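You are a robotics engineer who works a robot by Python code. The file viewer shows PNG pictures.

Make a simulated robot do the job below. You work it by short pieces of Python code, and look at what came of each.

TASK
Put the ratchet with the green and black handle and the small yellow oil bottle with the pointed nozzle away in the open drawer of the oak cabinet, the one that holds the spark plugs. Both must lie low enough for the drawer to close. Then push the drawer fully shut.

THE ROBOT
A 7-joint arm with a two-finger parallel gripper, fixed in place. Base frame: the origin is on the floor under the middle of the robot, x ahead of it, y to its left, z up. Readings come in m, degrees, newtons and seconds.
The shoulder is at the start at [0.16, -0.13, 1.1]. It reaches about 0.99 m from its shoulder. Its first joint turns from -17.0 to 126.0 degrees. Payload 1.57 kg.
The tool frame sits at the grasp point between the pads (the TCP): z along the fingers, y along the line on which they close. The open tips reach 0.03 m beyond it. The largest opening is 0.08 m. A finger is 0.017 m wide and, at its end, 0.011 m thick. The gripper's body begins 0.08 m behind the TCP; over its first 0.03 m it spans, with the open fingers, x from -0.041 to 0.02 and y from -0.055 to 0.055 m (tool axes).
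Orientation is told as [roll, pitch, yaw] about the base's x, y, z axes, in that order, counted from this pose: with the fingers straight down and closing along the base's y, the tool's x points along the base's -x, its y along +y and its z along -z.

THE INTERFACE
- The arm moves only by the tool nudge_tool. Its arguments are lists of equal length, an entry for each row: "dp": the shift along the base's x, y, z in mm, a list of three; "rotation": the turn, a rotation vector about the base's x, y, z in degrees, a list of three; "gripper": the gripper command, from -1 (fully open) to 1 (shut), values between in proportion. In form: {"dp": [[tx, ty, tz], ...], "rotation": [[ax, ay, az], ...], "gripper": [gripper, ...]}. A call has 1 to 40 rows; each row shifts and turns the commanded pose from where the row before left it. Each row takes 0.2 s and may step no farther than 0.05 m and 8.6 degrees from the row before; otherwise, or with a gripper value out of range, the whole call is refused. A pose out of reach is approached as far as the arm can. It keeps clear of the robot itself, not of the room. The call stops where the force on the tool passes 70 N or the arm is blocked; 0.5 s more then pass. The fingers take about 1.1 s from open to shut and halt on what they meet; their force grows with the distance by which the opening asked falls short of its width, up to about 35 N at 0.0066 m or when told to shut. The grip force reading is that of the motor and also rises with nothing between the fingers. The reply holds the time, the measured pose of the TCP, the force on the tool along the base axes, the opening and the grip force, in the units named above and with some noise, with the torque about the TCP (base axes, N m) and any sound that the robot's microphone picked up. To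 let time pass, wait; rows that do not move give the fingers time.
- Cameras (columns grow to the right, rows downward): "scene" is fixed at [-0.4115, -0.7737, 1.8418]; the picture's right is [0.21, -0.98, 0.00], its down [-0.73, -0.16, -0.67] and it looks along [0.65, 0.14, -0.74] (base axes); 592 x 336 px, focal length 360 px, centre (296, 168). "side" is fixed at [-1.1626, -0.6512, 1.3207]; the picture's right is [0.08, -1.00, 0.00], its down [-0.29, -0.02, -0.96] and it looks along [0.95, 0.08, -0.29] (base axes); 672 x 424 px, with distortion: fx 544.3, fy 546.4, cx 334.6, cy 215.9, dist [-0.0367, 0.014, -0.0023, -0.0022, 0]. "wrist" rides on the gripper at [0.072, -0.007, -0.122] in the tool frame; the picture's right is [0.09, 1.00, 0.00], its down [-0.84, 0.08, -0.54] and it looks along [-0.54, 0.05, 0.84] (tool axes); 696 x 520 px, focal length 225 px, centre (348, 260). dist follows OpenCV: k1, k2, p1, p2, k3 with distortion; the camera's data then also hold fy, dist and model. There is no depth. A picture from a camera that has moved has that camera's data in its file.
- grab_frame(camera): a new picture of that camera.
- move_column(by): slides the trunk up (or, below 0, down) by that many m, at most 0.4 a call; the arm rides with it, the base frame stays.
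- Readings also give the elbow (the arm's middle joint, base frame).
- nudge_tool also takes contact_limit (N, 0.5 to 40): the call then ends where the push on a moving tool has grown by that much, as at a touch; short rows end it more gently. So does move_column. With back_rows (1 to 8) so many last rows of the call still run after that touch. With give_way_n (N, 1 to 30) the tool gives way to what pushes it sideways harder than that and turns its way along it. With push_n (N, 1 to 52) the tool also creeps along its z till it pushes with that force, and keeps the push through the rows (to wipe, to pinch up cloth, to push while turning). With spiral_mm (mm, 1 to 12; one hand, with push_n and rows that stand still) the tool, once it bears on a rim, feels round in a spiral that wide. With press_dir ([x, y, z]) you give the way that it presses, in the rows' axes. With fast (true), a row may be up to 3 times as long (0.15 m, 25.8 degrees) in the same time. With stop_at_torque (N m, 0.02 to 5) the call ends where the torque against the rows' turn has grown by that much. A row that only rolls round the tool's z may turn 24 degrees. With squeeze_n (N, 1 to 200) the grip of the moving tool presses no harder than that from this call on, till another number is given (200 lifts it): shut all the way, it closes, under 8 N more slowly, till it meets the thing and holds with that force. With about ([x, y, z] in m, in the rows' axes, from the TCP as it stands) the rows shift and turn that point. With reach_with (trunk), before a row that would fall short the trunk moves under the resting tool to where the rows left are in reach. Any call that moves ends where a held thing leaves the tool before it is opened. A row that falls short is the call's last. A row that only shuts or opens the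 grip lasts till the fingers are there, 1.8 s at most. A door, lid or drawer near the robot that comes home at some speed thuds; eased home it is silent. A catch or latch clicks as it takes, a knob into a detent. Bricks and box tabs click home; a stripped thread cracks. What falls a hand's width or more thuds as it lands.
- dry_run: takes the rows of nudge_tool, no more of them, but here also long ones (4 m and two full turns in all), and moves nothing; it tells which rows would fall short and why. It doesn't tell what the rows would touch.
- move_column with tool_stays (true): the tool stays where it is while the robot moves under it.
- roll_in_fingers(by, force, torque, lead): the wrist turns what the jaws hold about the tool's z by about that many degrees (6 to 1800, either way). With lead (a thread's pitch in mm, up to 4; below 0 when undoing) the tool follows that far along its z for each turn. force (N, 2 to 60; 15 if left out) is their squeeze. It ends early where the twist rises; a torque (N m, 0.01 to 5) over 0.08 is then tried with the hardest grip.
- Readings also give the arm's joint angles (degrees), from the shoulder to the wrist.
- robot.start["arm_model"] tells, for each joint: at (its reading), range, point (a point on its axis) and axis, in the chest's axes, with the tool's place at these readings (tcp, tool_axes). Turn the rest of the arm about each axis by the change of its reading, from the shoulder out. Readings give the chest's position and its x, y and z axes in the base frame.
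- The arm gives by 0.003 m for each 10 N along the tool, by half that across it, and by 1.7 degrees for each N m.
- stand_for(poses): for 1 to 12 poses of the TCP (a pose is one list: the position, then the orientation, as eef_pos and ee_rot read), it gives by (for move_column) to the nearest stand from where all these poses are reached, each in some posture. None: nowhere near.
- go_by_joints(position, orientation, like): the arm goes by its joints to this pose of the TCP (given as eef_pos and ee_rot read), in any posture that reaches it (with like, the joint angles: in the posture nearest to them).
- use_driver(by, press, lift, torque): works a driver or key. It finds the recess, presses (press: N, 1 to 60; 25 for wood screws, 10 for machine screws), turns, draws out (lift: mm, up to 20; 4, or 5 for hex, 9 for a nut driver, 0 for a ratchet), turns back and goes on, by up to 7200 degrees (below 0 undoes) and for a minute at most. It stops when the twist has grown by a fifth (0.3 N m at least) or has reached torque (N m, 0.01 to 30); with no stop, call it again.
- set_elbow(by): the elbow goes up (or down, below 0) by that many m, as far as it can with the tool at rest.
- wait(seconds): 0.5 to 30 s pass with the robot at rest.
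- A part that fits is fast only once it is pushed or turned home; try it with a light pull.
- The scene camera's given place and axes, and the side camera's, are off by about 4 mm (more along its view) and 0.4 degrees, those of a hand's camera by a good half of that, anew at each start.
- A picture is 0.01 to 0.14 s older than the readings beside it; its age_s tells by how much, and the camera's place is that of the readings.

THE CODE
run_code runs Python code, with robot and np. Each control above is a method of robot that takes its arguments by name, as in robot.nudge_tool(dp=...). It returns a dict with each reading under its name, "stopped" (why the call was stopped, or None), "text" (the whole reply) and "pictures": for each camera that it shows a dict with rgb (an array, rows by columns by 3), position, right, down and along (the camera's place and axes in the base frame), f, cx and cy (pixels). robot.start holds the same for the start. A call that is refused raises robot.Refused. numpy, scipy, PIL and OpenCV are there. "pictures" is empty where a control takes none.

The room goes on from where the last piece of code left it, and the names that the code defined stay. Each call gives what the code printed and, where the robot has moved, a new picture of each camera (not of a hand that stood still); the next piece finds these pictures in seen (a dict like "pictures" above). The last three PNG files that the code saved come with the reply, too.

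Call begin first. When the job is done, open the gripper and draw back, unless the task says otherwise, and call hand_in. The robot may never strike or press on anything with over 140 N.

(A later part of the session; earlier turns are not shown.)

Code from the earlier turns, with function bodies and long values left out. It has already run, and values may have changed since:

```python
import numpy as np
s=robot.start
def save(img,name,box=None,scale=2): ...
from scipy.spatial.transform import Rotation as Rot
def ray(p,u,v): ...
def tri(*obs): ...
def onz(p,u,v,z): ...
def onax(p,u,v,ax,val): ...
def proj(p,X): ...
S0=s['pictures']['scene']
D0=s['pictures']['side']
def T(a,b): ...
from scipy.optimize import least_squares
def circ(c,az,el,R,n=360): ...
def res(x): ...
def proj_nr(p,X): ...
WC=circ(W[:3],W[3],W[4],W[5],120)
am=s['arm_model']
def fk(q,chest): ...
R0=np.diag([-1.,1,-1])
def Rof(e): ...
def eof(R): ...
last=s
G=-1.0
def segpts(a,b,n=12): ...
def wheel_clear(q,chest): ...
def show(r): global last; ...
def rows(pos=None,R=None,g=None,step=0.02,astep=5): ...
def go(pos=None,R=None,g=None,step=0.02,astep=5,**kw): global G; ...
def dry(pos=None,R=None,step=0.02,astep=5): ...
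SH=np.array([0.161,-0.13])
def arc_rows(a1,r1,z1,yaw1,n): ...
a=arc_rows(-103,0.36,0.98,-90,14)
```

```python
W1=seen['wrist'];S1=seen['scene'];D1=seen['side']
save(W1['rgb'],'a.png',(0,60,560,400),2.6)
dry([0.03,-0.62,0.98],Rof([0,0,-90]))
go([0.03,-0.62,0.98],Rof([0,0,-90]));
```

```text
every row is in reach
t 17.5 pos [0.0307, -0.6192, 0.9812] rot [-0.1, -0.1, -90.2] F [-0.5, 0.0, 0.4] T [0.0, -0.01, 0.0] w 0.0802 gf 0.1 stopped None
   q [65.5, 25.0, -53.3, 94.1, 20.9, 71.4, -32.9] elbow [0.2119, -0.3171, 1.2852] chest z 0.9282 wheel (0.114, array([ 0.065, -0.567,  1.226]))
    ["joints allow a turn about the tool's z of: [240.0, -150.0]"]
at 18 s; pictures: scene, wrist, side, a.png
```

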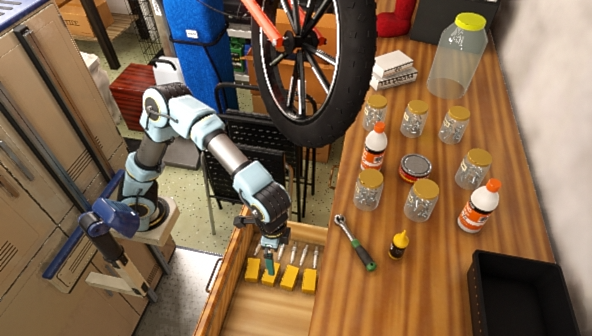

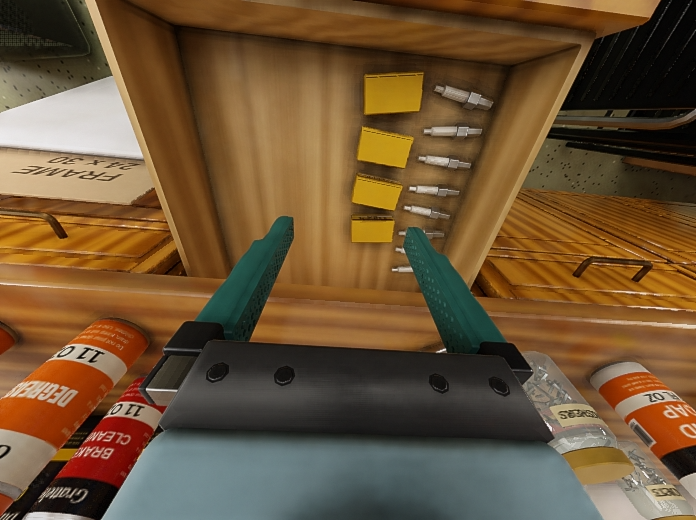

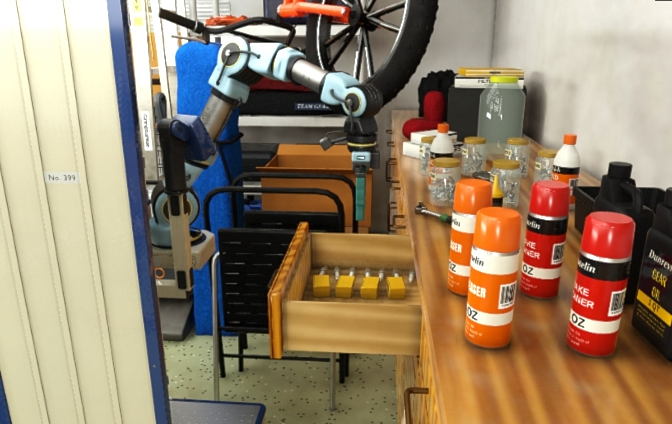

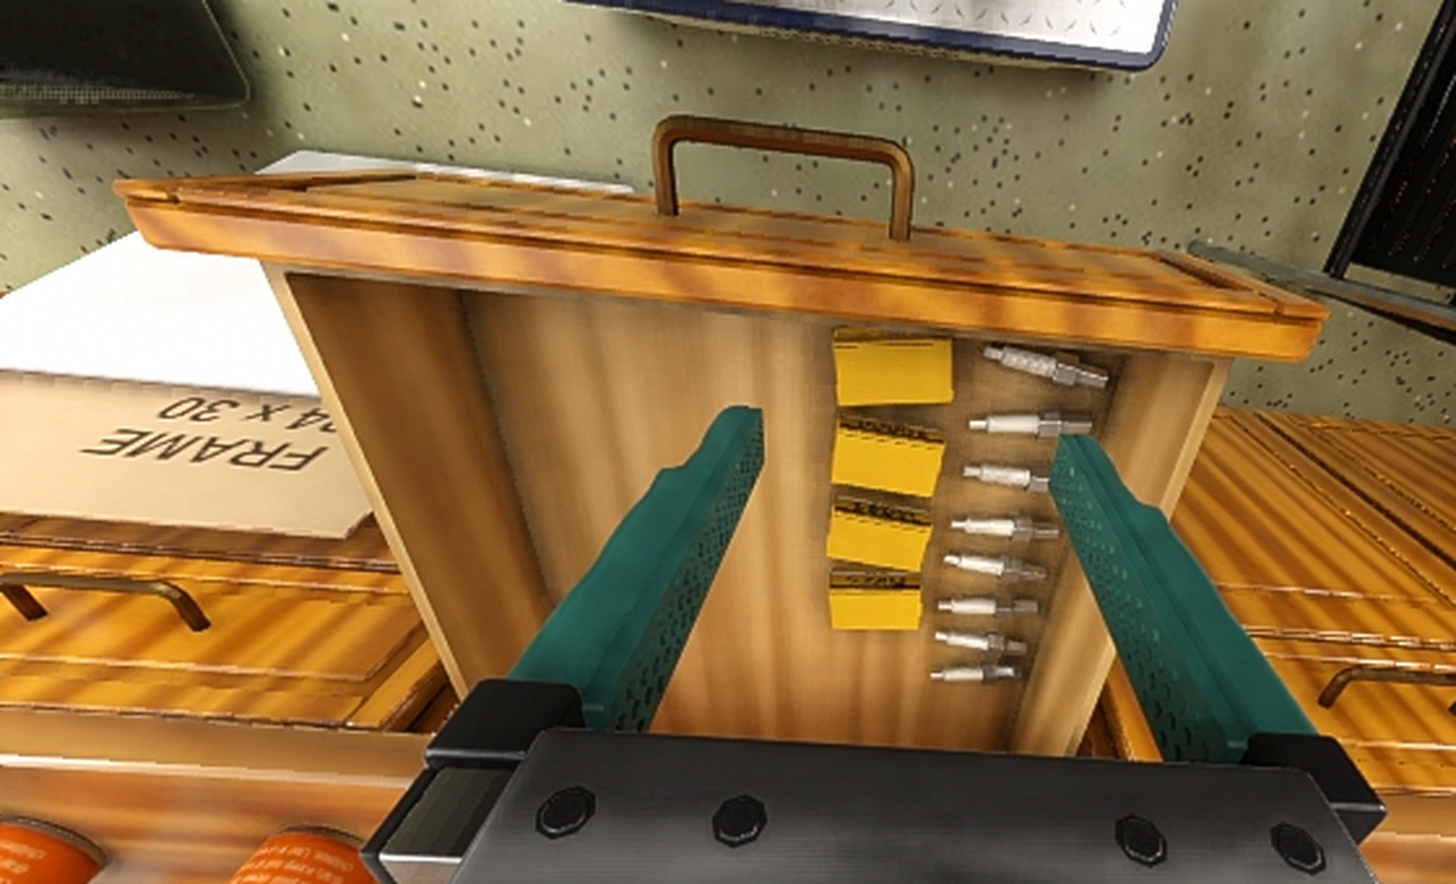

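```python
W2=seen['wrist'];S2=seen['scene'];D2=seen['side']
def w1(u,v): return (W1,u/2.6,60+v/2.6)
print('box1 far corner', tri(w1(952,403),(W2,420,110)), tri(w1(841,402),(W2,365,113)))
print('box4', tri(w1(919,629),(W2,392,241)), tri(w1(831,627),(W2,352,241)))
print('plug2 tip', tri(w1(969,424),(W2,423,131)))
print('inner top corner +x', tri(w1(1212,362),(W2,583,44)))
print('floor corners', onz(W2,178,28,0.735),onz(W2,512,66,0.735))
print('near wall top', onz(*w1(287,273),0.84),onz(W2,186,276,0.84),onz(W2,100,0,0.84))
print('front top corners',onz(*w1(115,185),0.863),onz(*w1(155,245),0.863),onz(*w1(1326,310),0.863),onz(*w1(1305,360),0.863))
print('handle',tri(w1(668,125),(S0,520/2.5,726/2.5)),tri(w1(903,155),(S0,549/2.5,648/2.5)))
print('counter edge',onz(W2,100,281,0.9),onz(W2,600,317,0.9),onz(S0,820/2.5,580/2.5,0.9),onz(S0,778/2.5,830/2.5,0.9))
print('cans', onz(D0,1074/2.2,750/2.2,0.9),onz(D0,1030/2.2,640/2.2,0.9),onz(D0,1186/2.2,643/2.2,0.9),onz(D0,1298/2.2,765/2.2,0.9))
def s0(u,v): return (S0,290+u/7,160+v/7)
print('ratchet',onz(*s0(347,418),0.913),onz(*s0(458,582),0.913),onz(*s0(572,752),0.913))
print('bottle base',onz(*s0(738,655),0.9),onz(*s0(738,698),0.9))
save(D2['rgb'],'a.png',(290,70,420,240),7)
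save(S2['rgb'],'b.png',(210,170,330,290),8)
```

```text
box1 far corner (array([ 0.113 , -0.5338,  0.7712]), [0.0, 0.0]) (array([ 0.0464, -0.5429,  0.7631]), [0.0002, 0.0002])
box4 (array([ 0.1135, -0.7152,  0.7727]), [0.0005, 0.0005]) (array([ 0.047 , -0.7225,  0.7702]), [0.0011, 0.0011])
plug2 tip (array([ 0.1292, -0.5559,  0.7479]), [0.0004, 0.0004])
inner top corner +x (array([ 0.221 , -0.4773,  0.8399]), [0.0011, 0.0011])
floor corners [-0.1811 -0.4796  0.735 ] [ 0.2252 -0.4771  0.735 ]
near wall top [-0.1825 -0.4779  0.84  ] [-0.1931 -0.7659  0.84  ] [-0.1793 -0.4878  0.84  ]
front top corners [-0.2078 -0.4468  0.863 ] [-0.2051 -0.4662  0.863 ] [ 0.244  -0.4463  0.863 ] [ 0.245  -0.4663  0.863 ]
handle (array([-0.0305, -0.415 ,  0.7896]), [0.0056, 0.0056]) (array([ 0.0746, -0.4147,  0.7882]), [0.0042, 0.0042])
counter edge [-0.2442 -0.7326  0.9   ] [ 0.3679 -0.735   0.9   ] [ 0.1799 -0.7457  0.9   ] [-0.1152 -0.7487  0.9   ]
cans [-0.4208 -0.825   0.9   ] [-0.2429 -0.8218  0.9   ] [-0.24 -0.95  0.9 ] [-0.4312 -0.9726  0.9   ]
ratchet [ 0.2225 -0.7741  0.913 ] [ 0.1513 -0.8301  0.913 ] [ 0.0844 -0.8822  0.913 ]
bottle base [ 0.1493 -0.9477  0.9   ] [ 0.1296 -0.9483  0.9   ]
at 18 s; pictures: a.png, b.png
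```

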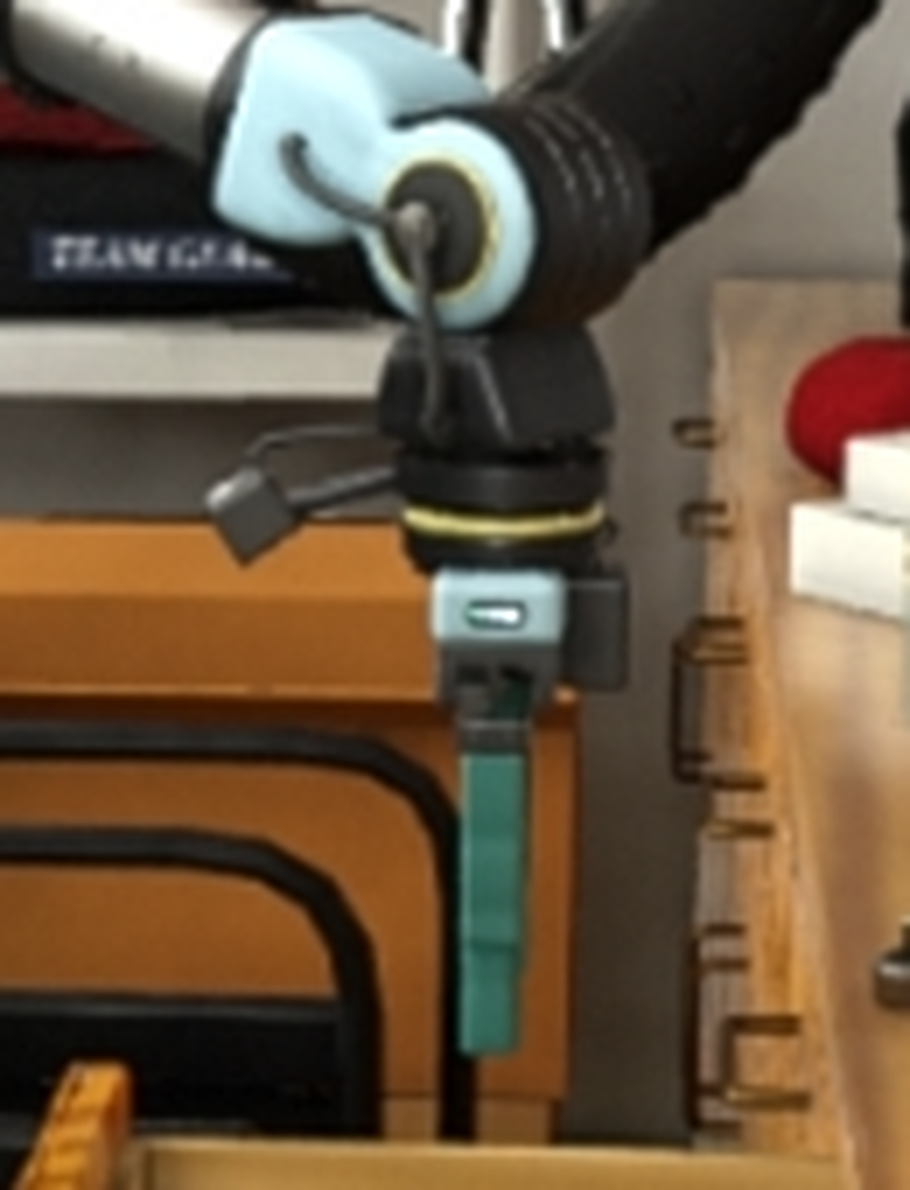

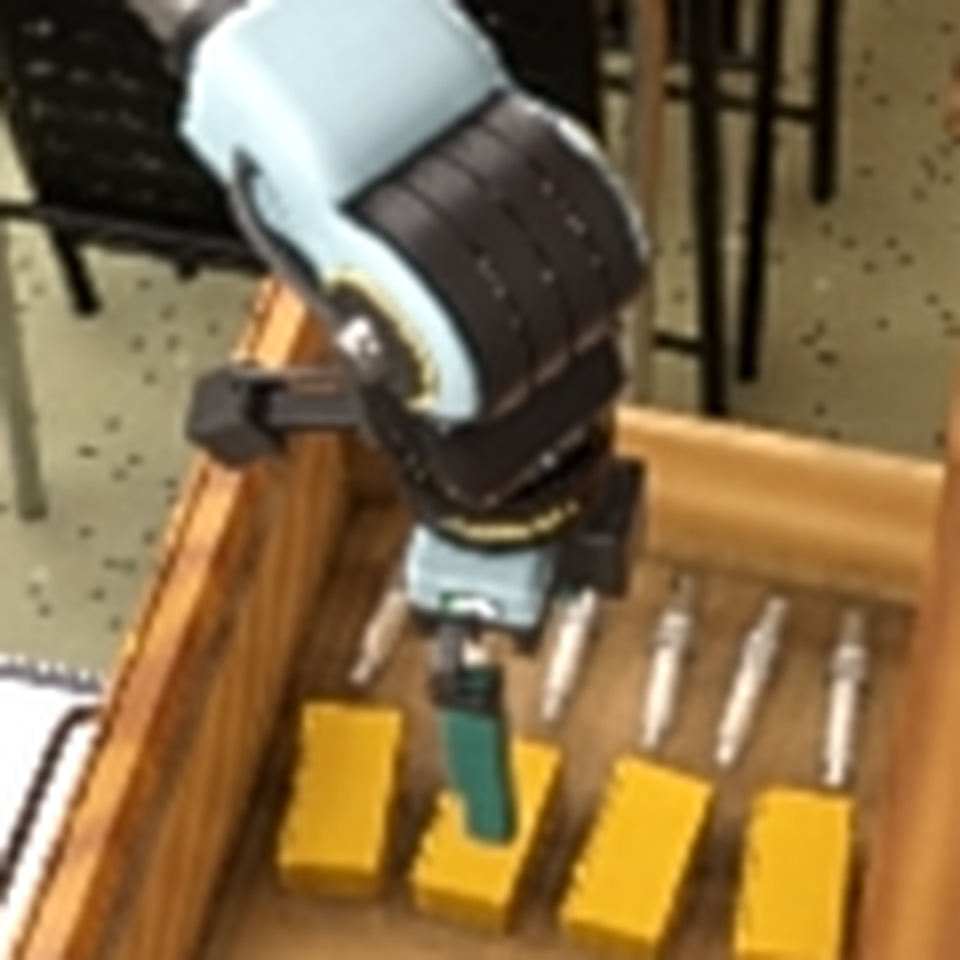

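```python
lim=np.array(am['range'])
def ik(pos,R,chest,q1,qi=None):
    qi=np.array(last['joint angles'] if qi is None else qi,float)
    def r(x):
        P,Rt=fk(np.r_[q1,x],chest)
        return np.r_[(P[7]-pos)*1000,Rot.from_matrix(Rt@R.T).as_rotvec(degrees=True)*5]
    f=least_squares(r,np.clip(qi[1:],lim[1:,0]+.1,lim[1:,1]-.1),bounds=(lim[1:,0],lim[1:,1]))
    return np.r_[q1,f.x].round(1),round(float(np.abs(f.fun).max()),1)
for cz in (0.93,0.90,0.87):
  for pos in ([0.143,-0.836,0.925],[0.143,-0.836,0.96],[0.10,-0.80,0.97]):
    for q1 in (75,90,105):
        ch=[0.1618,0,cz];q,e=ik(np.array(pos),Rof([0,0,-142]),ch,q1)
        print(cz,pos,q,e,fk(q,ch)[0][3].round(2),wheel_clear(q,ch))
```

```text
0.93 [0.143, -0.836, 0.925] [ 75.   60.7 -55.   41.1  45.6  92.3  34.4] 0.0 [ 0.22 -0.49  1.11] (0.001, array([ 0.21 , -0.626,  1.141]))
0.93 [0.143, -0.836, 0.925] [90.  53.5 -4.3 41.1  3.4 85.5 49.2] 0.0 [ 0.16 -0.48  1.14] (0.025, array([ 0.152, -0.66 ,  1.163]))
0.93 [0.143, -0.836, 0.925] [105.   57.8  42.5  41.1 -34.9  89.5  63.3] 0.0 [ 0.09 -0.48  1.12] (0.061, array([ 0.117, -0.706,  1.151]))
0.93 [0.143, -0.836, 0.96] [ 75.   66.5 -79.6  33.5  68.3 104.   33. ] 0.0 [ 0.22 -0.5   1.08] (0.003, array([ 0.206, -0.654,  1.137]))
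0.93 [0.143, -0.836, 0.96] [90.  54.5 -5.1 33.5  4.2 92.1 49.2] 0.0 [ 0.16 -0.48  1.13] (0.016, array([ 0.151, -0.682,  1.179]))
0.93 [0.143, -0.836, 0.96] [105.   60.3  54.2  33.5 -45.3  97.6  63.8] 0.0 [ 0.1  -0.49  1.11] (0.051, array([ 0.121, -0.729,  1.17 ]))
0.93 [0.1, -0.8, 0.97] [ 75.   53.1 -54.2  49.7  40.5  91.8  28.7] 0.0 [ 0.22 -0.46  1.15] (0.001, array([ 0.17 , -0.638,  1.189]))
0.93 [0.1, -0.8, 0.97] [ 90.   45.6 -12.3  49.7   8.8  85.4  42.6] 0.0 [ 0.15 -0.44  1.18] (0.029, array([ 0.122, -0.67 ,  1.205]))
0.93 [0.1, -0.8, 0.97] [105.   46.6  23.5  49.7 -16.9  86.3  54.8] 0.0 [ 0.09 -0.44  1.18] (0.052, array([ 0.096, -0.712,  1.201]))
0.9 [0.143, -0.836, 0.925] [ 75.   64.5 -71.8  34.8  60.9 101.1  33.5] 0.0 [ 0.22 -0.5   1.06] (0.023, array([ 0.212, -0.63 ,  1.108]))
0.9 [0.143, -0.836, 0.925] [90.  54.2 -5.  34.8  4.  91.1 49.2] 0.0 [ 0.16 -0.48  1.1 ] (0.035, array([ 0.152, -0.659,  1.147]))
0.9 [0.143, -0.836, 0.925] [105.   59.7  51.5  34.8 -42.8  96.2  63.7] 0.0 [ 0.1  -0.49  1.08] (0.071, array([ 0.121, -0.729,  1.138]))
0.9 [0.143, -0.836, 0.96] [ 75.   67.1 -90.   32.1  77.4 108.3  32.8] 5.5 [ 0.22 -0.5   1.06] (0.017, array([ 0.2  , -0.67 ,  1.125]))
0.9 [0.143, -0.836, 0.96] [ 90.   57.9  -7.7  21.8   6.6 100.5  49.1] 0.0 [ 0.16 -0.49  1.08] (0.029, array([ 0.151, -0.684,  1.157]))
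0.9 [0.143, -0.836, 0.96] [105.   67.4  90.   26.5 -79.6 109.7  65.4] 2.1 [ 0.1  -0.5   1.06] (0.066, array([ 0.123, -0.752,  1.154]))
0.9 [0.1, -0.8, 0.97] [ 75.   55.5 -63.8  44.   48.4  98.9  27.9] 0.0 [ 0.22 -0.47  1.11] (0.01, array([ 0.171, -0.641,  1.168]))
0.9 [0.1, -0.8, 0.97] [ 90.   46.1 -13.7  44.    9.8  90.7  42.6] 0.0 [ 0.15 -0.45  1.15] (0.034, array([ 0.122, -0.669,  1.194]))
0.9 [0.1, -0.8, 0.97] [105.   47.3  26.2  44.  -18.9  91.7  54.8] 0.0 [ 0.1  -0.44  1.15] (0.056, array([ 0.096, -0.712,  1.193]))
0.87 [0.143, -0.836, 0.925] [ 75.   67.5 -90.   32.3  77.6 108.2  32.7] 4.5 [ 0.22 -0.5   1.02] (0.045, array([ 0.2  , -0.671,  1.091]))
0.87 [0.143, -0.836, 0.925] [90.  56.9 -6.9 24.6  5.8 98.6 49.1] 0.0 [ 0.16 -0.49  1.06] (0.049, array([ 0.151, -0.683,  1.127]))
0.87 [0.143, -0.836, 0.925] [105.   67.8  90.   26.7 -79.7 109.6  65.5] 1.0 [ 0.1  -0.5   1.02] (0.089, array([ 0.124, -0.753,  1.12 ]))
0.87 [0.143, -0.836, 0.96] [ 75.   64.9 -90.   31.3  76.5 109.4  33.2] 11.9 [ 0.22 -0.49  1.04] (0.024, array([ 0.194, -0.681,  1.123]))
0.87 [0.143, -0.836, 0.96] [ 90.   60.5 -14.1  11.8  12.9 107.2  49. ] 5.3 [ 0.15 -0.5   1.04] (0.042, array([ 0.15 , -0.702,  1.141]))
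0.87 [0.143, -0.836, 0.96] [105.   65.2  90.   25.9 -78.8 110.8  65. ] 8.8 [ 0.1  -0.49  1.04] (0.066, array([ 0.128, -0.762,  1.156]))
0.87 [0.1, -0.8, 0.97] [ 75.   62.7 -90.   38.4  72.3 110.7  25.3] 1.9 [ 0.22 -0.49  1.06] (0.028, array([ 0.175, -0.65 ,  1.131]))
0.87 [0.1, -0.8, 0.97] [ 90.   47.7 -16.2  36.3  12.   97.   42.4] 0.0 [ 0.15 -0.45  1.11] (0.04, array([ 0.122, -0.67 ,  1.179]))
0.87 [0.1, -0.8, 0.97] [105.   49.2  31.5  36.3 -23.6  98.3  55.2] 0.0 [ 0.1  -0.45  1.11] (0.062, array([ 0.095, -0.713,  1.183]))
at 18 s; pictures: none, as the robot has not moved
```

```python
pos=np.array([0.03,-0.62,0.98])
for q1 in (78,90,102,112):
    q,e=ik(pos,Rof([0,0,-90]),last['chest position'],q1)
    qa=np.array(last['joint angles'])
    dev=max(np.linalg.norm(fk(qa+(q-qa)*t,last['chest position'])[0][7]-pos) for t in np.linspace(0,1,9))
    print(q,e,'dev',round(dev,4))
    r=show(robot.go_by_joints(position=pos.tolist(),orientation=[0,0,-90],like=q.tolist()))
    if np.abs(np.array(r['joint angles'])-q).max()>8: break
```

```text
[ 78.   20.4 -34.9  94.1  12.3  69.4 -25.5] 0.0 dev 0.0029
t 18.7 pos [0.0298, -0.6186, 0.9807] rot [0.2, 0.1, -90.1] F [-0.2, 0.2, -0.2] T [-0.02, 0.01, 0.0] w 0.0802 gf 0.1 stopped None
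   q [77.8, 20.8, -35.7, 93.8, 12.9, 69.7, -26.1] elbow [0.1741, -0.3016, 1.2946] chest z 0.9283 wheel (0.123, array([ 0.045, -0.584,  1.22 ]))
[ 90.   18.4 -18.9  94.1   6.3  68.6 -20.3] 0.0 dev 0.0026
t 19.9 pos [0.0298, -0.6183, 0.9805] rot [0.2, 0.1, -90.1] F [0.5, -0.3, 0.2] T [0.01, 0.0, -0.02] w 0.0802 gf 0.1 stopped None
   q [88.9, 18.7, -20.7, 93.8, 7.2, 68.9, -21.1] elbow [0.1481, -0.2961, 1.3004] chest z 0.9283 wheel (0.126, array([ 0.035, -0.601,  1.213]))
[102.   17.6  -3.5  94.1   1.1  68.3 -15.8] 0.0 dev 0.0016
t 21.1 pos [0.0306, -0.6207, 0.9807] rot [0.2, 0.1, -90.1] F [0.0, -0.3, 0.4] T [0.03, 0.03, 0.01] w 0.0802 gf 0.0 stopped None
   q [101.7, 17.9, -4.1, 93.9, 1.6, 68.4, -16.2] elbow [0.1241, -0.2861, 1.303] chest z 0.9288 wheel (0.126, array([ 0.028, -0.621,  1.204]))
[112.   17.8   9.2  94.1  -3.   68.3 -12.1] 0.0 dev 0.0013
t 22.0 pos [0.0303, -0.6206, 0.9807] rot [0.2, 0.1, -90.2] F [-0.3, -0.3, 0.2] T [0.01, 0.0, -0.03] w 0.0802 gf 0.0 stopped None
   q [112.2, 18.0, 9.2, 93.9, -2.8, 68.4, -12.3] elbow [0.105, -0.2803, 1.305] chest z 0.9288 wheel (0.127, array([ 0.028, -0.621,  1.205]))
at 22 s; pictures: scene, wrist, side
```

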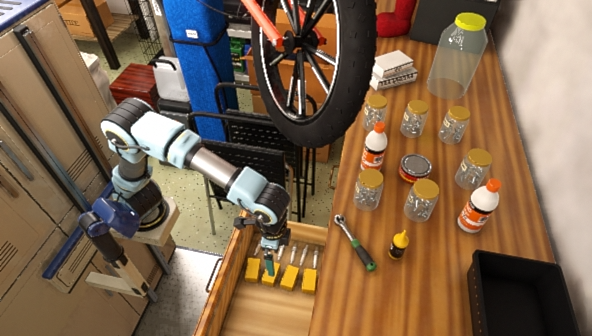

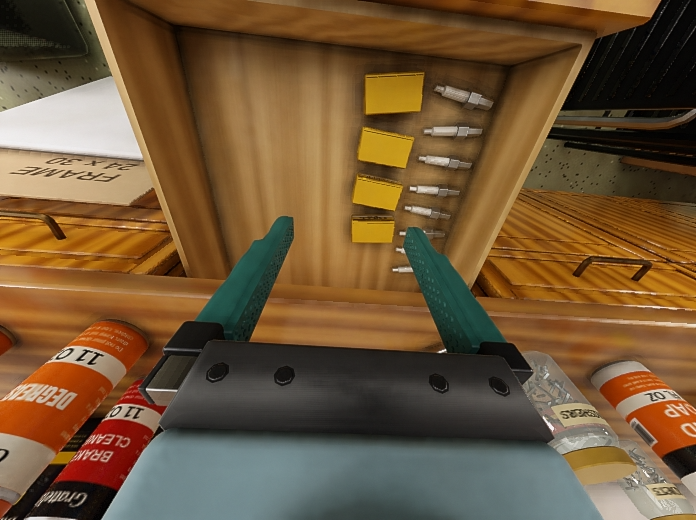

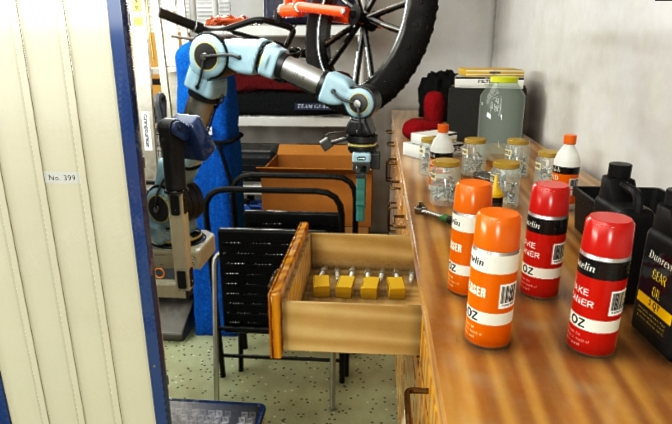

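```python
dry([0.05,-0.77,0.97],Rof([0,0,-142]))
go([0.05,-0.77,0.97],Rof([0,0,-142]),step=0.012,astep=4);
W3=last['pictures']['wrist']
```

```text
every row is in reach
t 25.0 pos [0.0505, -0.7688, 0.9688] rot [-0.1, -0.2, -141.7] F [-0.4, 0.1, -0.3] T [0.02, 0.04, -0.02] w 0.0802 gf 0.1 stopped None
   q [98.8, 40.1, -1.8, 59.2, 1.0, 80.7, 41.4] elbow [0.1131, -0.4163, 1.2145] chest z 0.9287 wheel (0.076, array([ 0.069, -0.663,  1.211]))
    ["joints allow a turn about the tool's z of: [140.0, -230.0]"]
Traceback (most recent call last):
  File "code12", line 3, in <module>
    W3=last['pictures']['wrist']
       ~~~~~~~~~~~~~~~~^^^^^^^^^
KeyError: 'wrist'
at 25 s; pictures: scene, wrist, side
```

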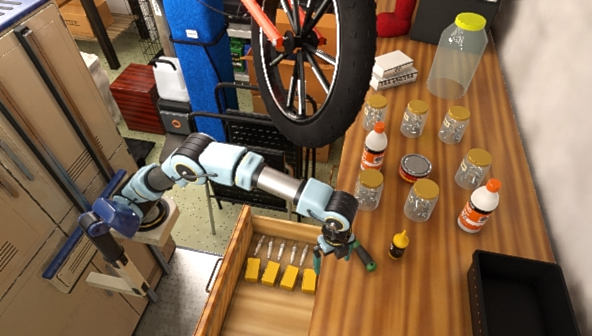

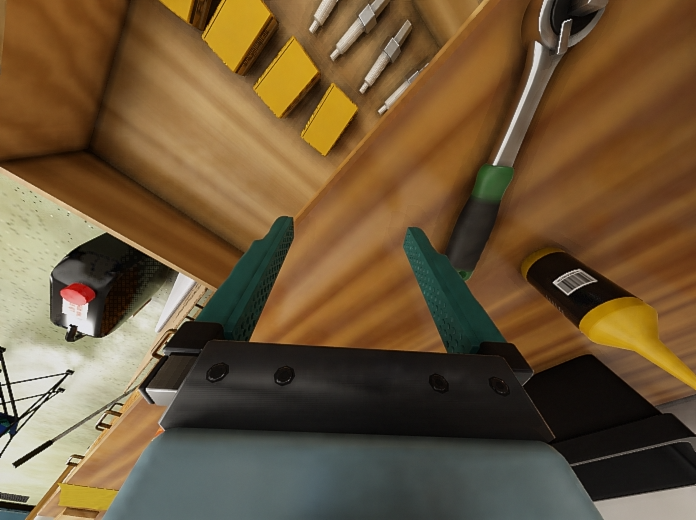

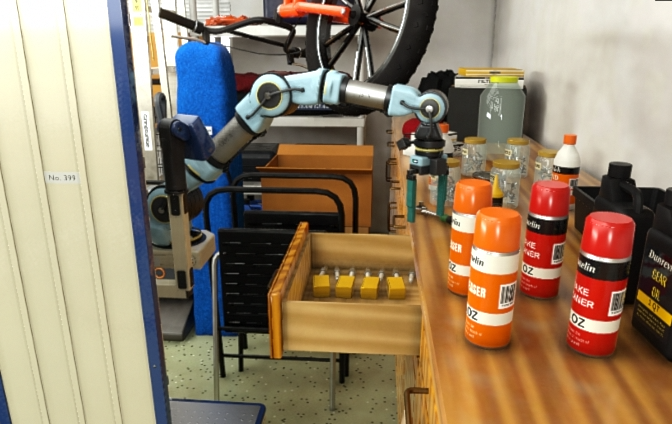

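```python
W3=seen['wrist'];S3=seen['scene'];D3=seen['side']
save(W3['rgb'],'a.png',(420,0,696,400),3.2)
print('collar front',tri((W3,498,166),s0(445,563)))
print('collar/black',tri((W3,487,200),s0(470,606)))
print('collar/black on z',onz(W3,487,200,0.918),onz(W3,498,166,0.915),onz(W3,462,268,0.918),onz(W3,548,50,0.912))
print('bottle base',onz(W3,545,270,0.9))
```

```text
collar front (array([ 0.1571, -0.8229,  0.9129]), [0.002, 0.002])
collar/black (array([ 0.1365, -0.8353,  0.9195]), [0.0007, 0.0007])
collar/black on z [ 0.1362 -0.8358  0.918 ] [ 0.1547 -0.8202  0.915 ] [ 0.0886 -0.8788  0.918 ] [ 0.2059 -0.7825  0.912 ]
bottle base [ 0.1448 -0.9594  0.9   ]
at 25 s; pictures: a.png
```

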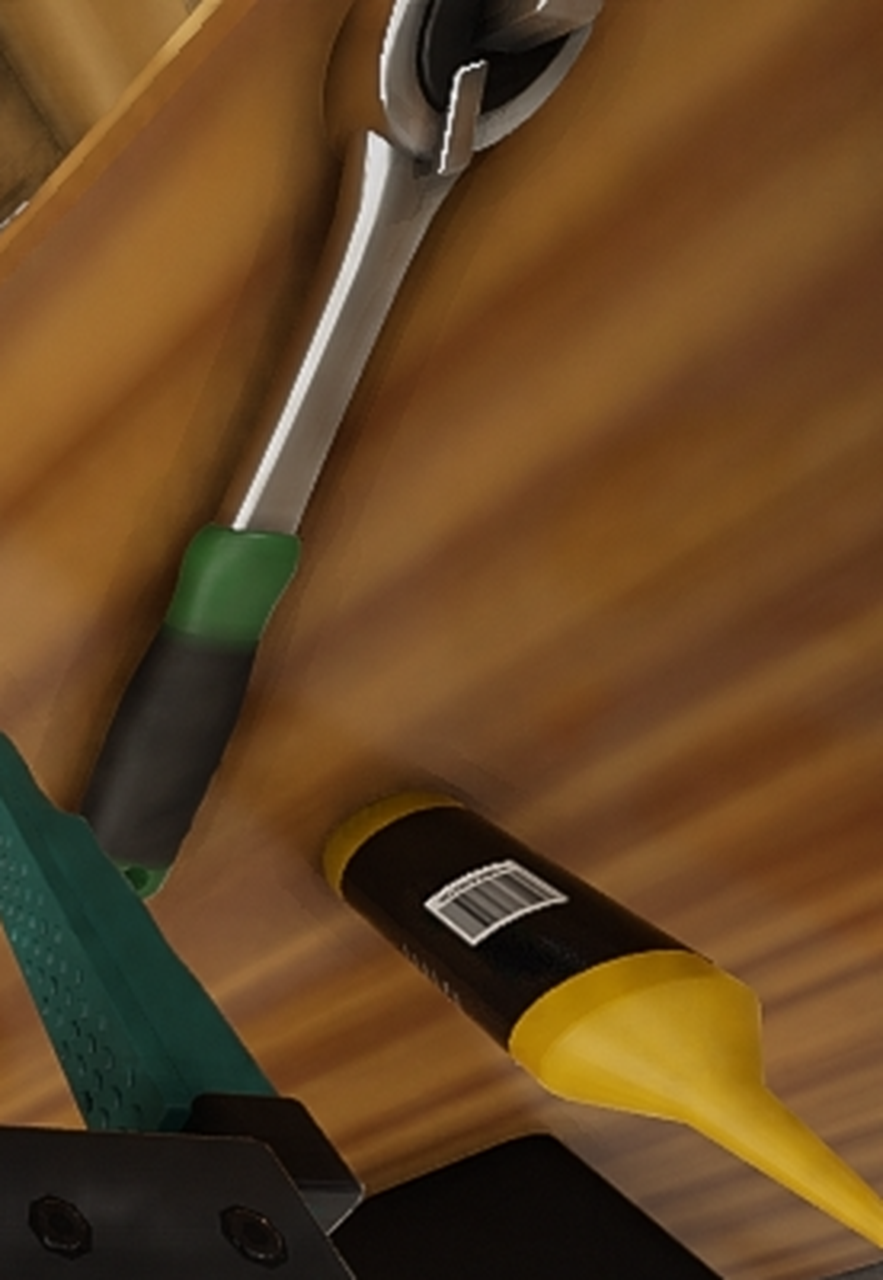

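```python
show(robot.move_column(by=-0.016,tool_stays=True))
dry([0.147,-0.829,0.965],Rof([0,0,-141.5]))
go([0.11,-0.806,0.966],Rof([0,0,-141.5]),g=-0.3,step=0.008,contact_limit=6);
```

```text
t 26.0 pos [0.0484, -0.7692, 0.9691] rot [-0.2, -0.2, -141.7] F [-0.4, 1.0, -0.3] T [-0.02, -0.03, 0.0] w 0.0802 gf 0.1 stopped None
   q [99.7, 40.1, -0.1, 56.7, -0.2, 83.3, 41.9] elbow [0.1074, -0.4157, 1.1977] chest z 0.9166 wheel (0.078, array([ 0.067, -0.662,  1.209]))
every row is in reach
t 29.3 pos [0.1108, -0.8057, 0.9659] rot [-0.3, 0.0, -141.6] F [-0.1, -0.2, -0.4] T [0.01, -0.02, -0.03] w 0.0521 gf 0.1 stopped None
   q [94.0, 46.6, -0.3, 45.1, -0.1, 88.5, 47.5] elbow [0.1362, -0.4505, 1.163] chest z 0.9166 wheel (0.033, array([ 0.119, -0.675,  1.198]))
    ["joints allow a turn about the tool's z of: [130.0, -230.0]"]
at 29 s; pictures: scene, wrist, side
```

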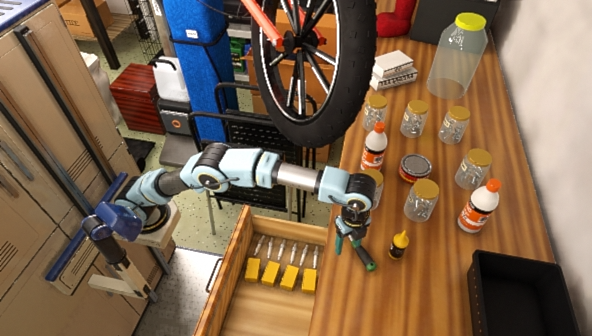

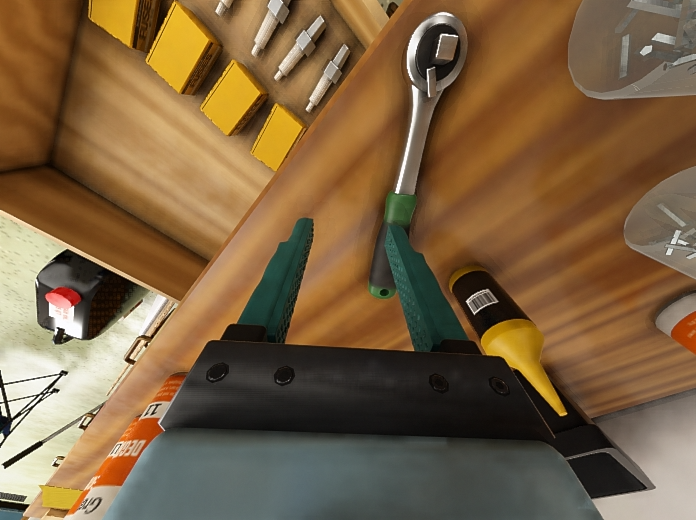

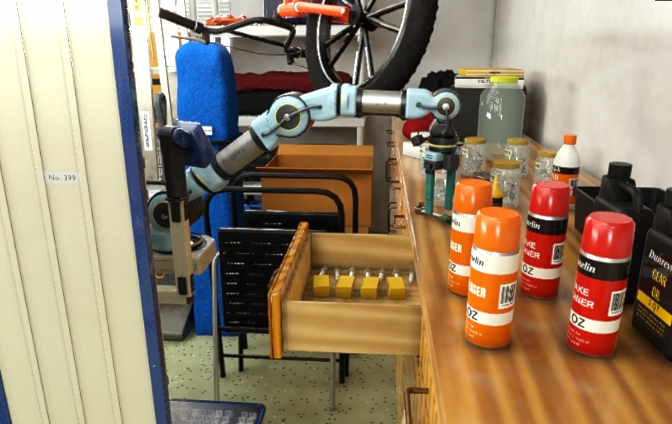

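```python
W4=seen['wrist']
save(W4['rgb'],'a.png',(330,0,600,430),3)
print('collar front',tri((W3,498,166),(W4,403,194)))
print('collar/black',tri((W3,487,200),(W4,399,222)))
print('hole',tri((W3,464,275),(W4,383,292)), tri((W4,383,292),s0(573,731)))
print('lever',tri((W3,566,30),(W4,431,75)))
print('tip',tri((W4,563,413),s0(803,492)),tri((W4,563,413),(D0,260+1181/5,150+123/5)))
for u,v in [(437,52),(403,194),(399,222),(382,290)]: print(onz(W4,u,v,0.912))
print('head width',onz(W4,407,52,0.912),onz(W4,467,52,0.912),'collar width',onz(W4,386,208,0.912),onz(W4,416,208,0.912))
```

```text
collar front (array([ 0.1564, -0.8237,  0.909 ]), [0.0001, 0.0001])
collar/black (array([ 0.1384, -0.8412,  0.9087]), [0.0009, 0.0009])
hole (array([ 0.0872, -0.8741,  0.9306]), [0.0008, 0.0008]) (array([ 0.0857, -0.879 ,  0.9253]), [0.0017, 0.0017])
lever (array([ 0.2115, -0.7777,  0.9199]), [0.0008, 0.0008])
tip (array([ 0.1466, -0.9457,  1.0273]), [0.0009, 0.0009]) (array([ 0.1467, -0.9387,  1.0293]), [0.0004, 0.0004])
[ 0.2227 -0.7718  0.912 ]
[ 0.1565 -0.8227  0.912 ]
[ 0.1393 -0.8388  0.912 ]
[ 0.0797 -0.8843  0.912 ]
head width [ 0.2106 -0.7591  0.912 ] [ 0.2347 -0.7845  0.912 ] collar width [ 0.1398 -0.8216  0.912 ] [ 0.1566 -0.8392  0.912 ]
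at 29 s; pictures: a.png
```

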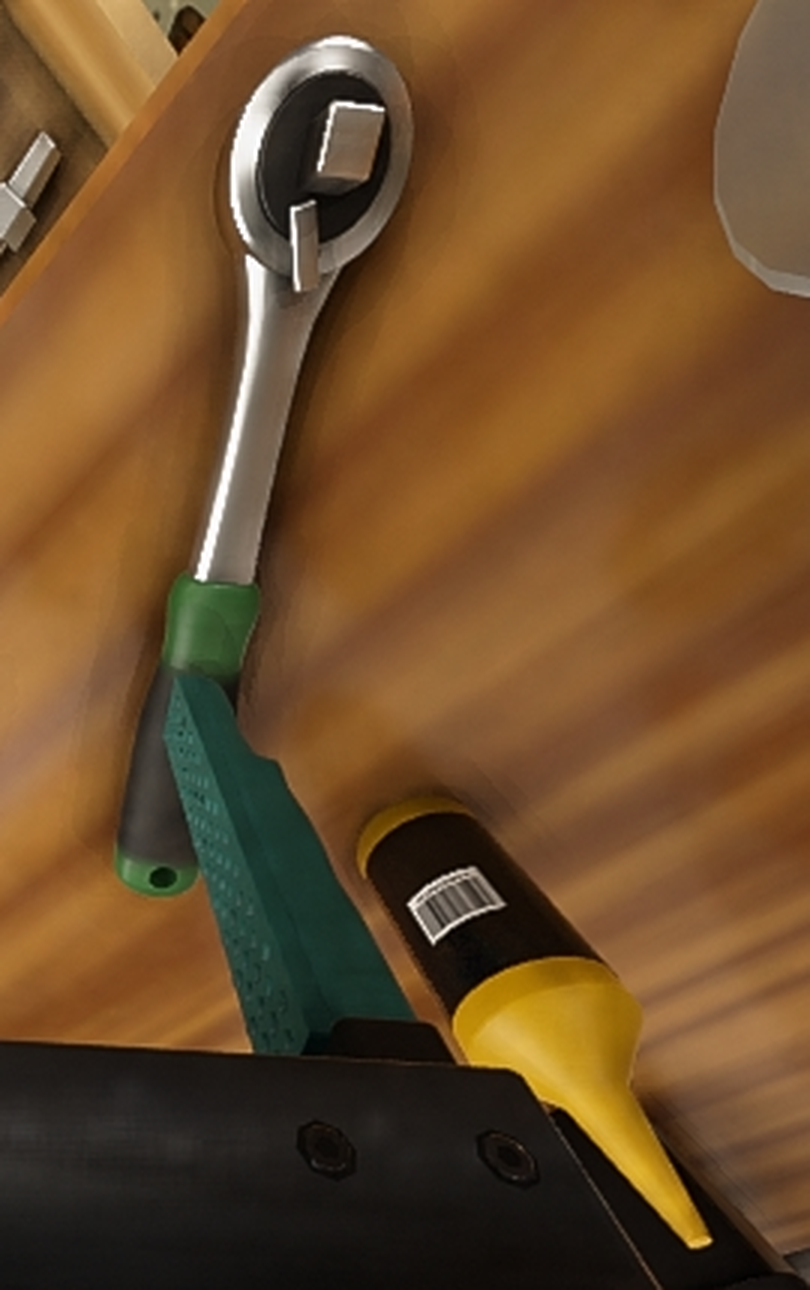

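```python
go([0.148,-0.830,0.963],Rof([0,0,-141.8]),step=0.008,contact_limit=5);
```

```text
t 31.5 pos [0.1493, -0.83, 0.963] rot [0.2, 0.1, -141.7] F [-0.1, -0.3, -0.6] T [-0.01, -0.03, 0.03] w 0.0521 gf 0.1 stopped None
   q [91.0, 52.8, -0.2, 33.8, 0.4, 93.2, 50.6] elbow [0.1533, -0.4748, 1.126] chest z 0.9166 wheel (0.017, array([ 0.149, -0.675,  1.18 ]))
    ["joints allow a turn about the tool's z of: [130.0, -230.0]"]
at 32 s; pictures: scene, wrist, side
```

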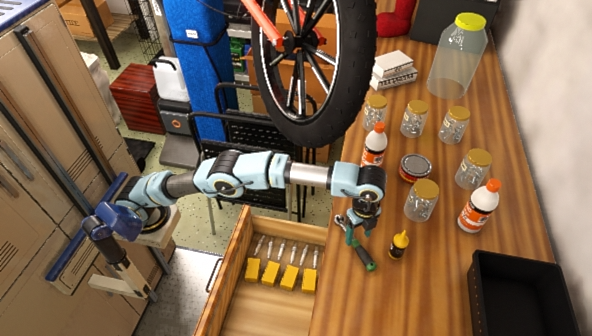

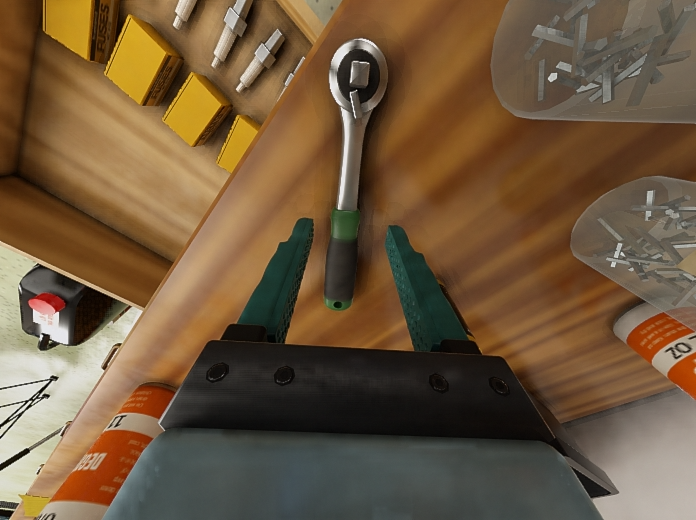

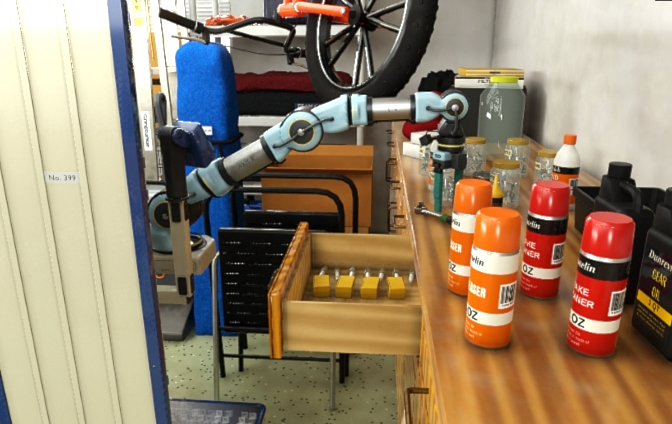

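```python
W5=seen['wrist']
print(onz(W5,346,224,0.912),tri((W5,347,210),(W4,403,194),(W3,498,166)))
go([0.148,-0.830,0.937],Rof([0,0,-141.8]),step=0.004,contact_limit=3)
if not last['stopped']: go([0.148,-0.830,0.926],Rof([0,0,-141.8]),step=0.001,contact_limit=2.5)
```

```text
[ 0.1459 -0.8313  0.912 ] (array([ 0.1558, -0.8231,  0.9112]), [0.0011, 0.0007, 0.0006])
t 33.5 pos [0.1466, -0.8302, 0.9375] rot [0.2, 0.1, -141.7] F [-0.3, 0.5, -0.5] T [-0.01, 0.01, -0.01] w 0.0521 gf 0.1 stopped None
   q [91.1, 52.0, -0.3, 39.4, 0.5, 88.5, 50.4] elbow [0.1509, -0.4706, 1.1322] chest z 0.9166 wheel (0.025, array([ 0.147, -0.676,  1.168]))
    ["joints allow a turn about the tool's z of: [130.0, -230.0]"]
t 36.0 pos [0.1475, -0.8308, 0.9297] rot [0.0, -0.4, -141.8] F [0.0, -0.2, 0.9] T [-0.01, -0.02, -0.02] w 0.0521 gf 0.0 stopped stopped in row 10: the force on the tool changed by as much as was asked; the commanded pose now lies on the row's line, as far along as the tool got
   q [90.7, 51.8, -0.6, 40.9, 0.3, 87.1, 50.6] elbow [0.1526, -0.4682, 1.1346] chest z 0.9165 wheel (0.024, array([ 0.15 , -0.676,  1.165]))
    ["joints allow a turn about the tool's z of: [130.0, -240.0]", "stopped in row 10: the force on the tool changed by as much as was asked; the commanded pose now lies on the row's line, as far along as the tool got"]
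at 36 s; pictures: scene, wrist, side
```

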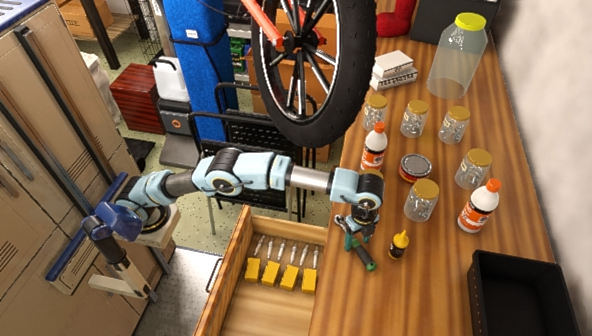

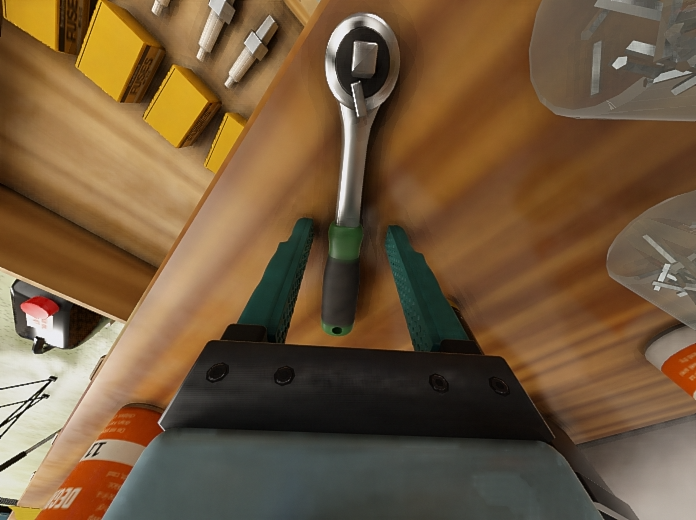

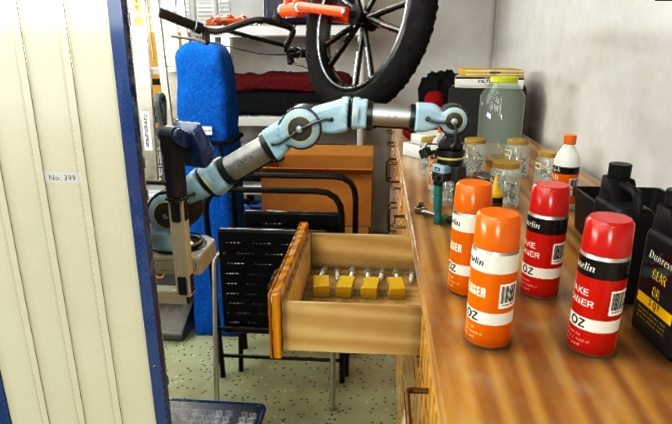

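```python
def nud(dp=(0,0,0),rv=(0,0,0),n=1,g=None,**kw):
    global G
    if g is not None: G=g
    return show(robot.nudge_tool(dp=[(np.array(dp)/n).tolist()]*n,rotation=[(np.array(rv)/n).tolist()]*n,gripper=[G]*n,**kw))
nud((-1,1.3,2.5),n=2)
nud(g=1,n=4,squeeze_n=30)
nud((-6,8,18),n=6)
show(robot.wait(seconds=0.6));
```

```text
t 36.8 pos [0.1459, -0.8292, 0.9334] rot [0.0, -0.4, -141.8] F [0.0, 0.2, 0.1] T [-0.03, 0.01, 0.0] w 0.0521 gf 0.0 stopped None
   q [90.8, 51.3, -0.6, 41.3, 0.3, 87.1, 50.4] elbow [0.1552, -0.4695, 1.1345] chest z 0.9166 wheel (0.023, array([ 0.149, -0.674,  1.168]))
    ["joints allow a turn about the tool's z of: [130.0, -240.0]"]
t 38.8 pos [0.1457, -0.8291, 0.9332] rot [-0.1, -0.3, -141.8] F [-0.4, -2.4, 0.7] T [-0.03, -0.04, 0.01] w 0.0219 gf 27.6 stopped None
   q [90.8, 51.5, -0.6, 41.1, 0.2, 87.4, 50.4] elbow [0.1551, -0.4702, 1.1347] chest z 0.9166 wheel (0.024, array([ 0.149, -0.675,  1.167]))
    ['mean force: [-0.27, -0.09, 0.21]', "joints allow a turn about the tool's z of: [130.0, -240.0]"]
t 40.4 pos [0.14, -0.8202, 0.9501] rot [-0.1, -0.3, -141.7] F [0.9, 0.2, -2.0] T [-0.04, 0.03, 0.01] w 0.0219 gf 27.4 stopped None
   q [91.3, 49.5, -0.8, 42.1, 0.3, 88.3, 49.9] elbow [0.153, -0.4619, 1.1454] chest z 0.9166 wheel (0.02, array([ 0.144, -0.666,  1.182]))
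    ["joints allow a turn about the tool's z of: [130.0, -240.0]"]
t 41.0 pos [0.14, -0.8203, 0.95] rot [-0.1, -0.3, -141.6] F [-1.0, 0.2, -1.3] T [-0.03, 0.05, 0.0] w 0.0219 gf 28.0 stopped None
   q [91.3, 49.6, -0.8, 42.0, 0.3, 88.4, 49.8] elbow [0.153, -0.4619, 1.1454] chest z 0.9166 wheel (0.02, array([ 0.144, -0.667,  1.182]))
    ['mean force: [0.07, -0.06, -2.05]']
at 41 s; pictures: scene, wrist, side
```

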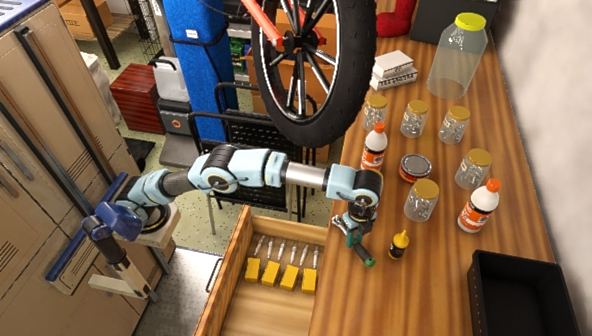

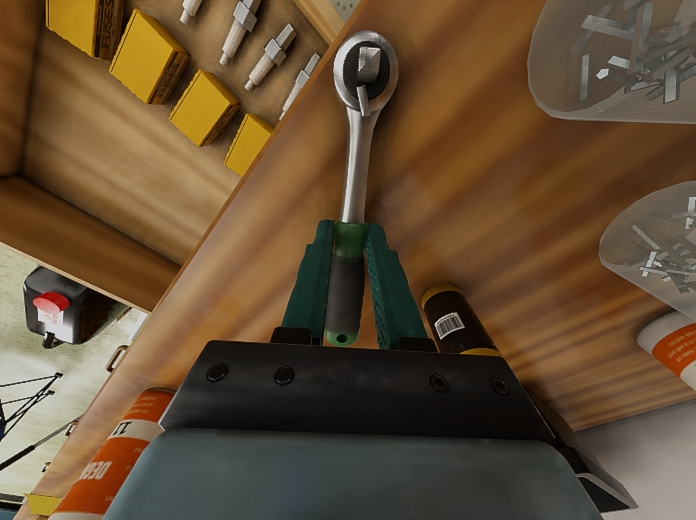

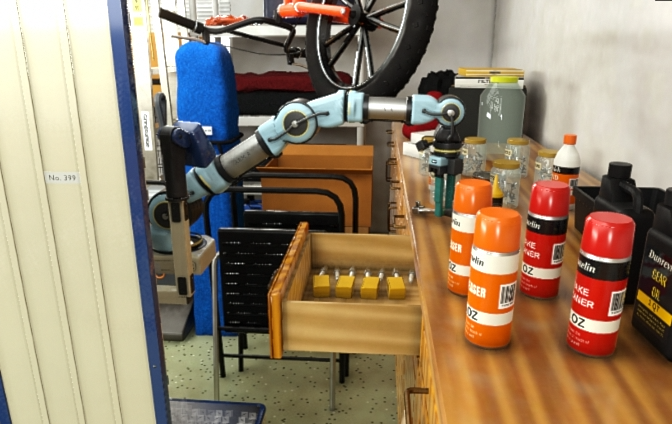

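```python
W6=seen['wrist'];D6=seen['side'];S6=seen['scene']
save(D6['rgb'],'a.png',(395,170,475,235),12)
save(D0['rgb'],'b.png',(395,170,475,235),12)
save(W6['rgb'],'c.png',(270,10,450,360),3)
```

```text
at 41 s; pictures: a.png, b.png, c.png
```

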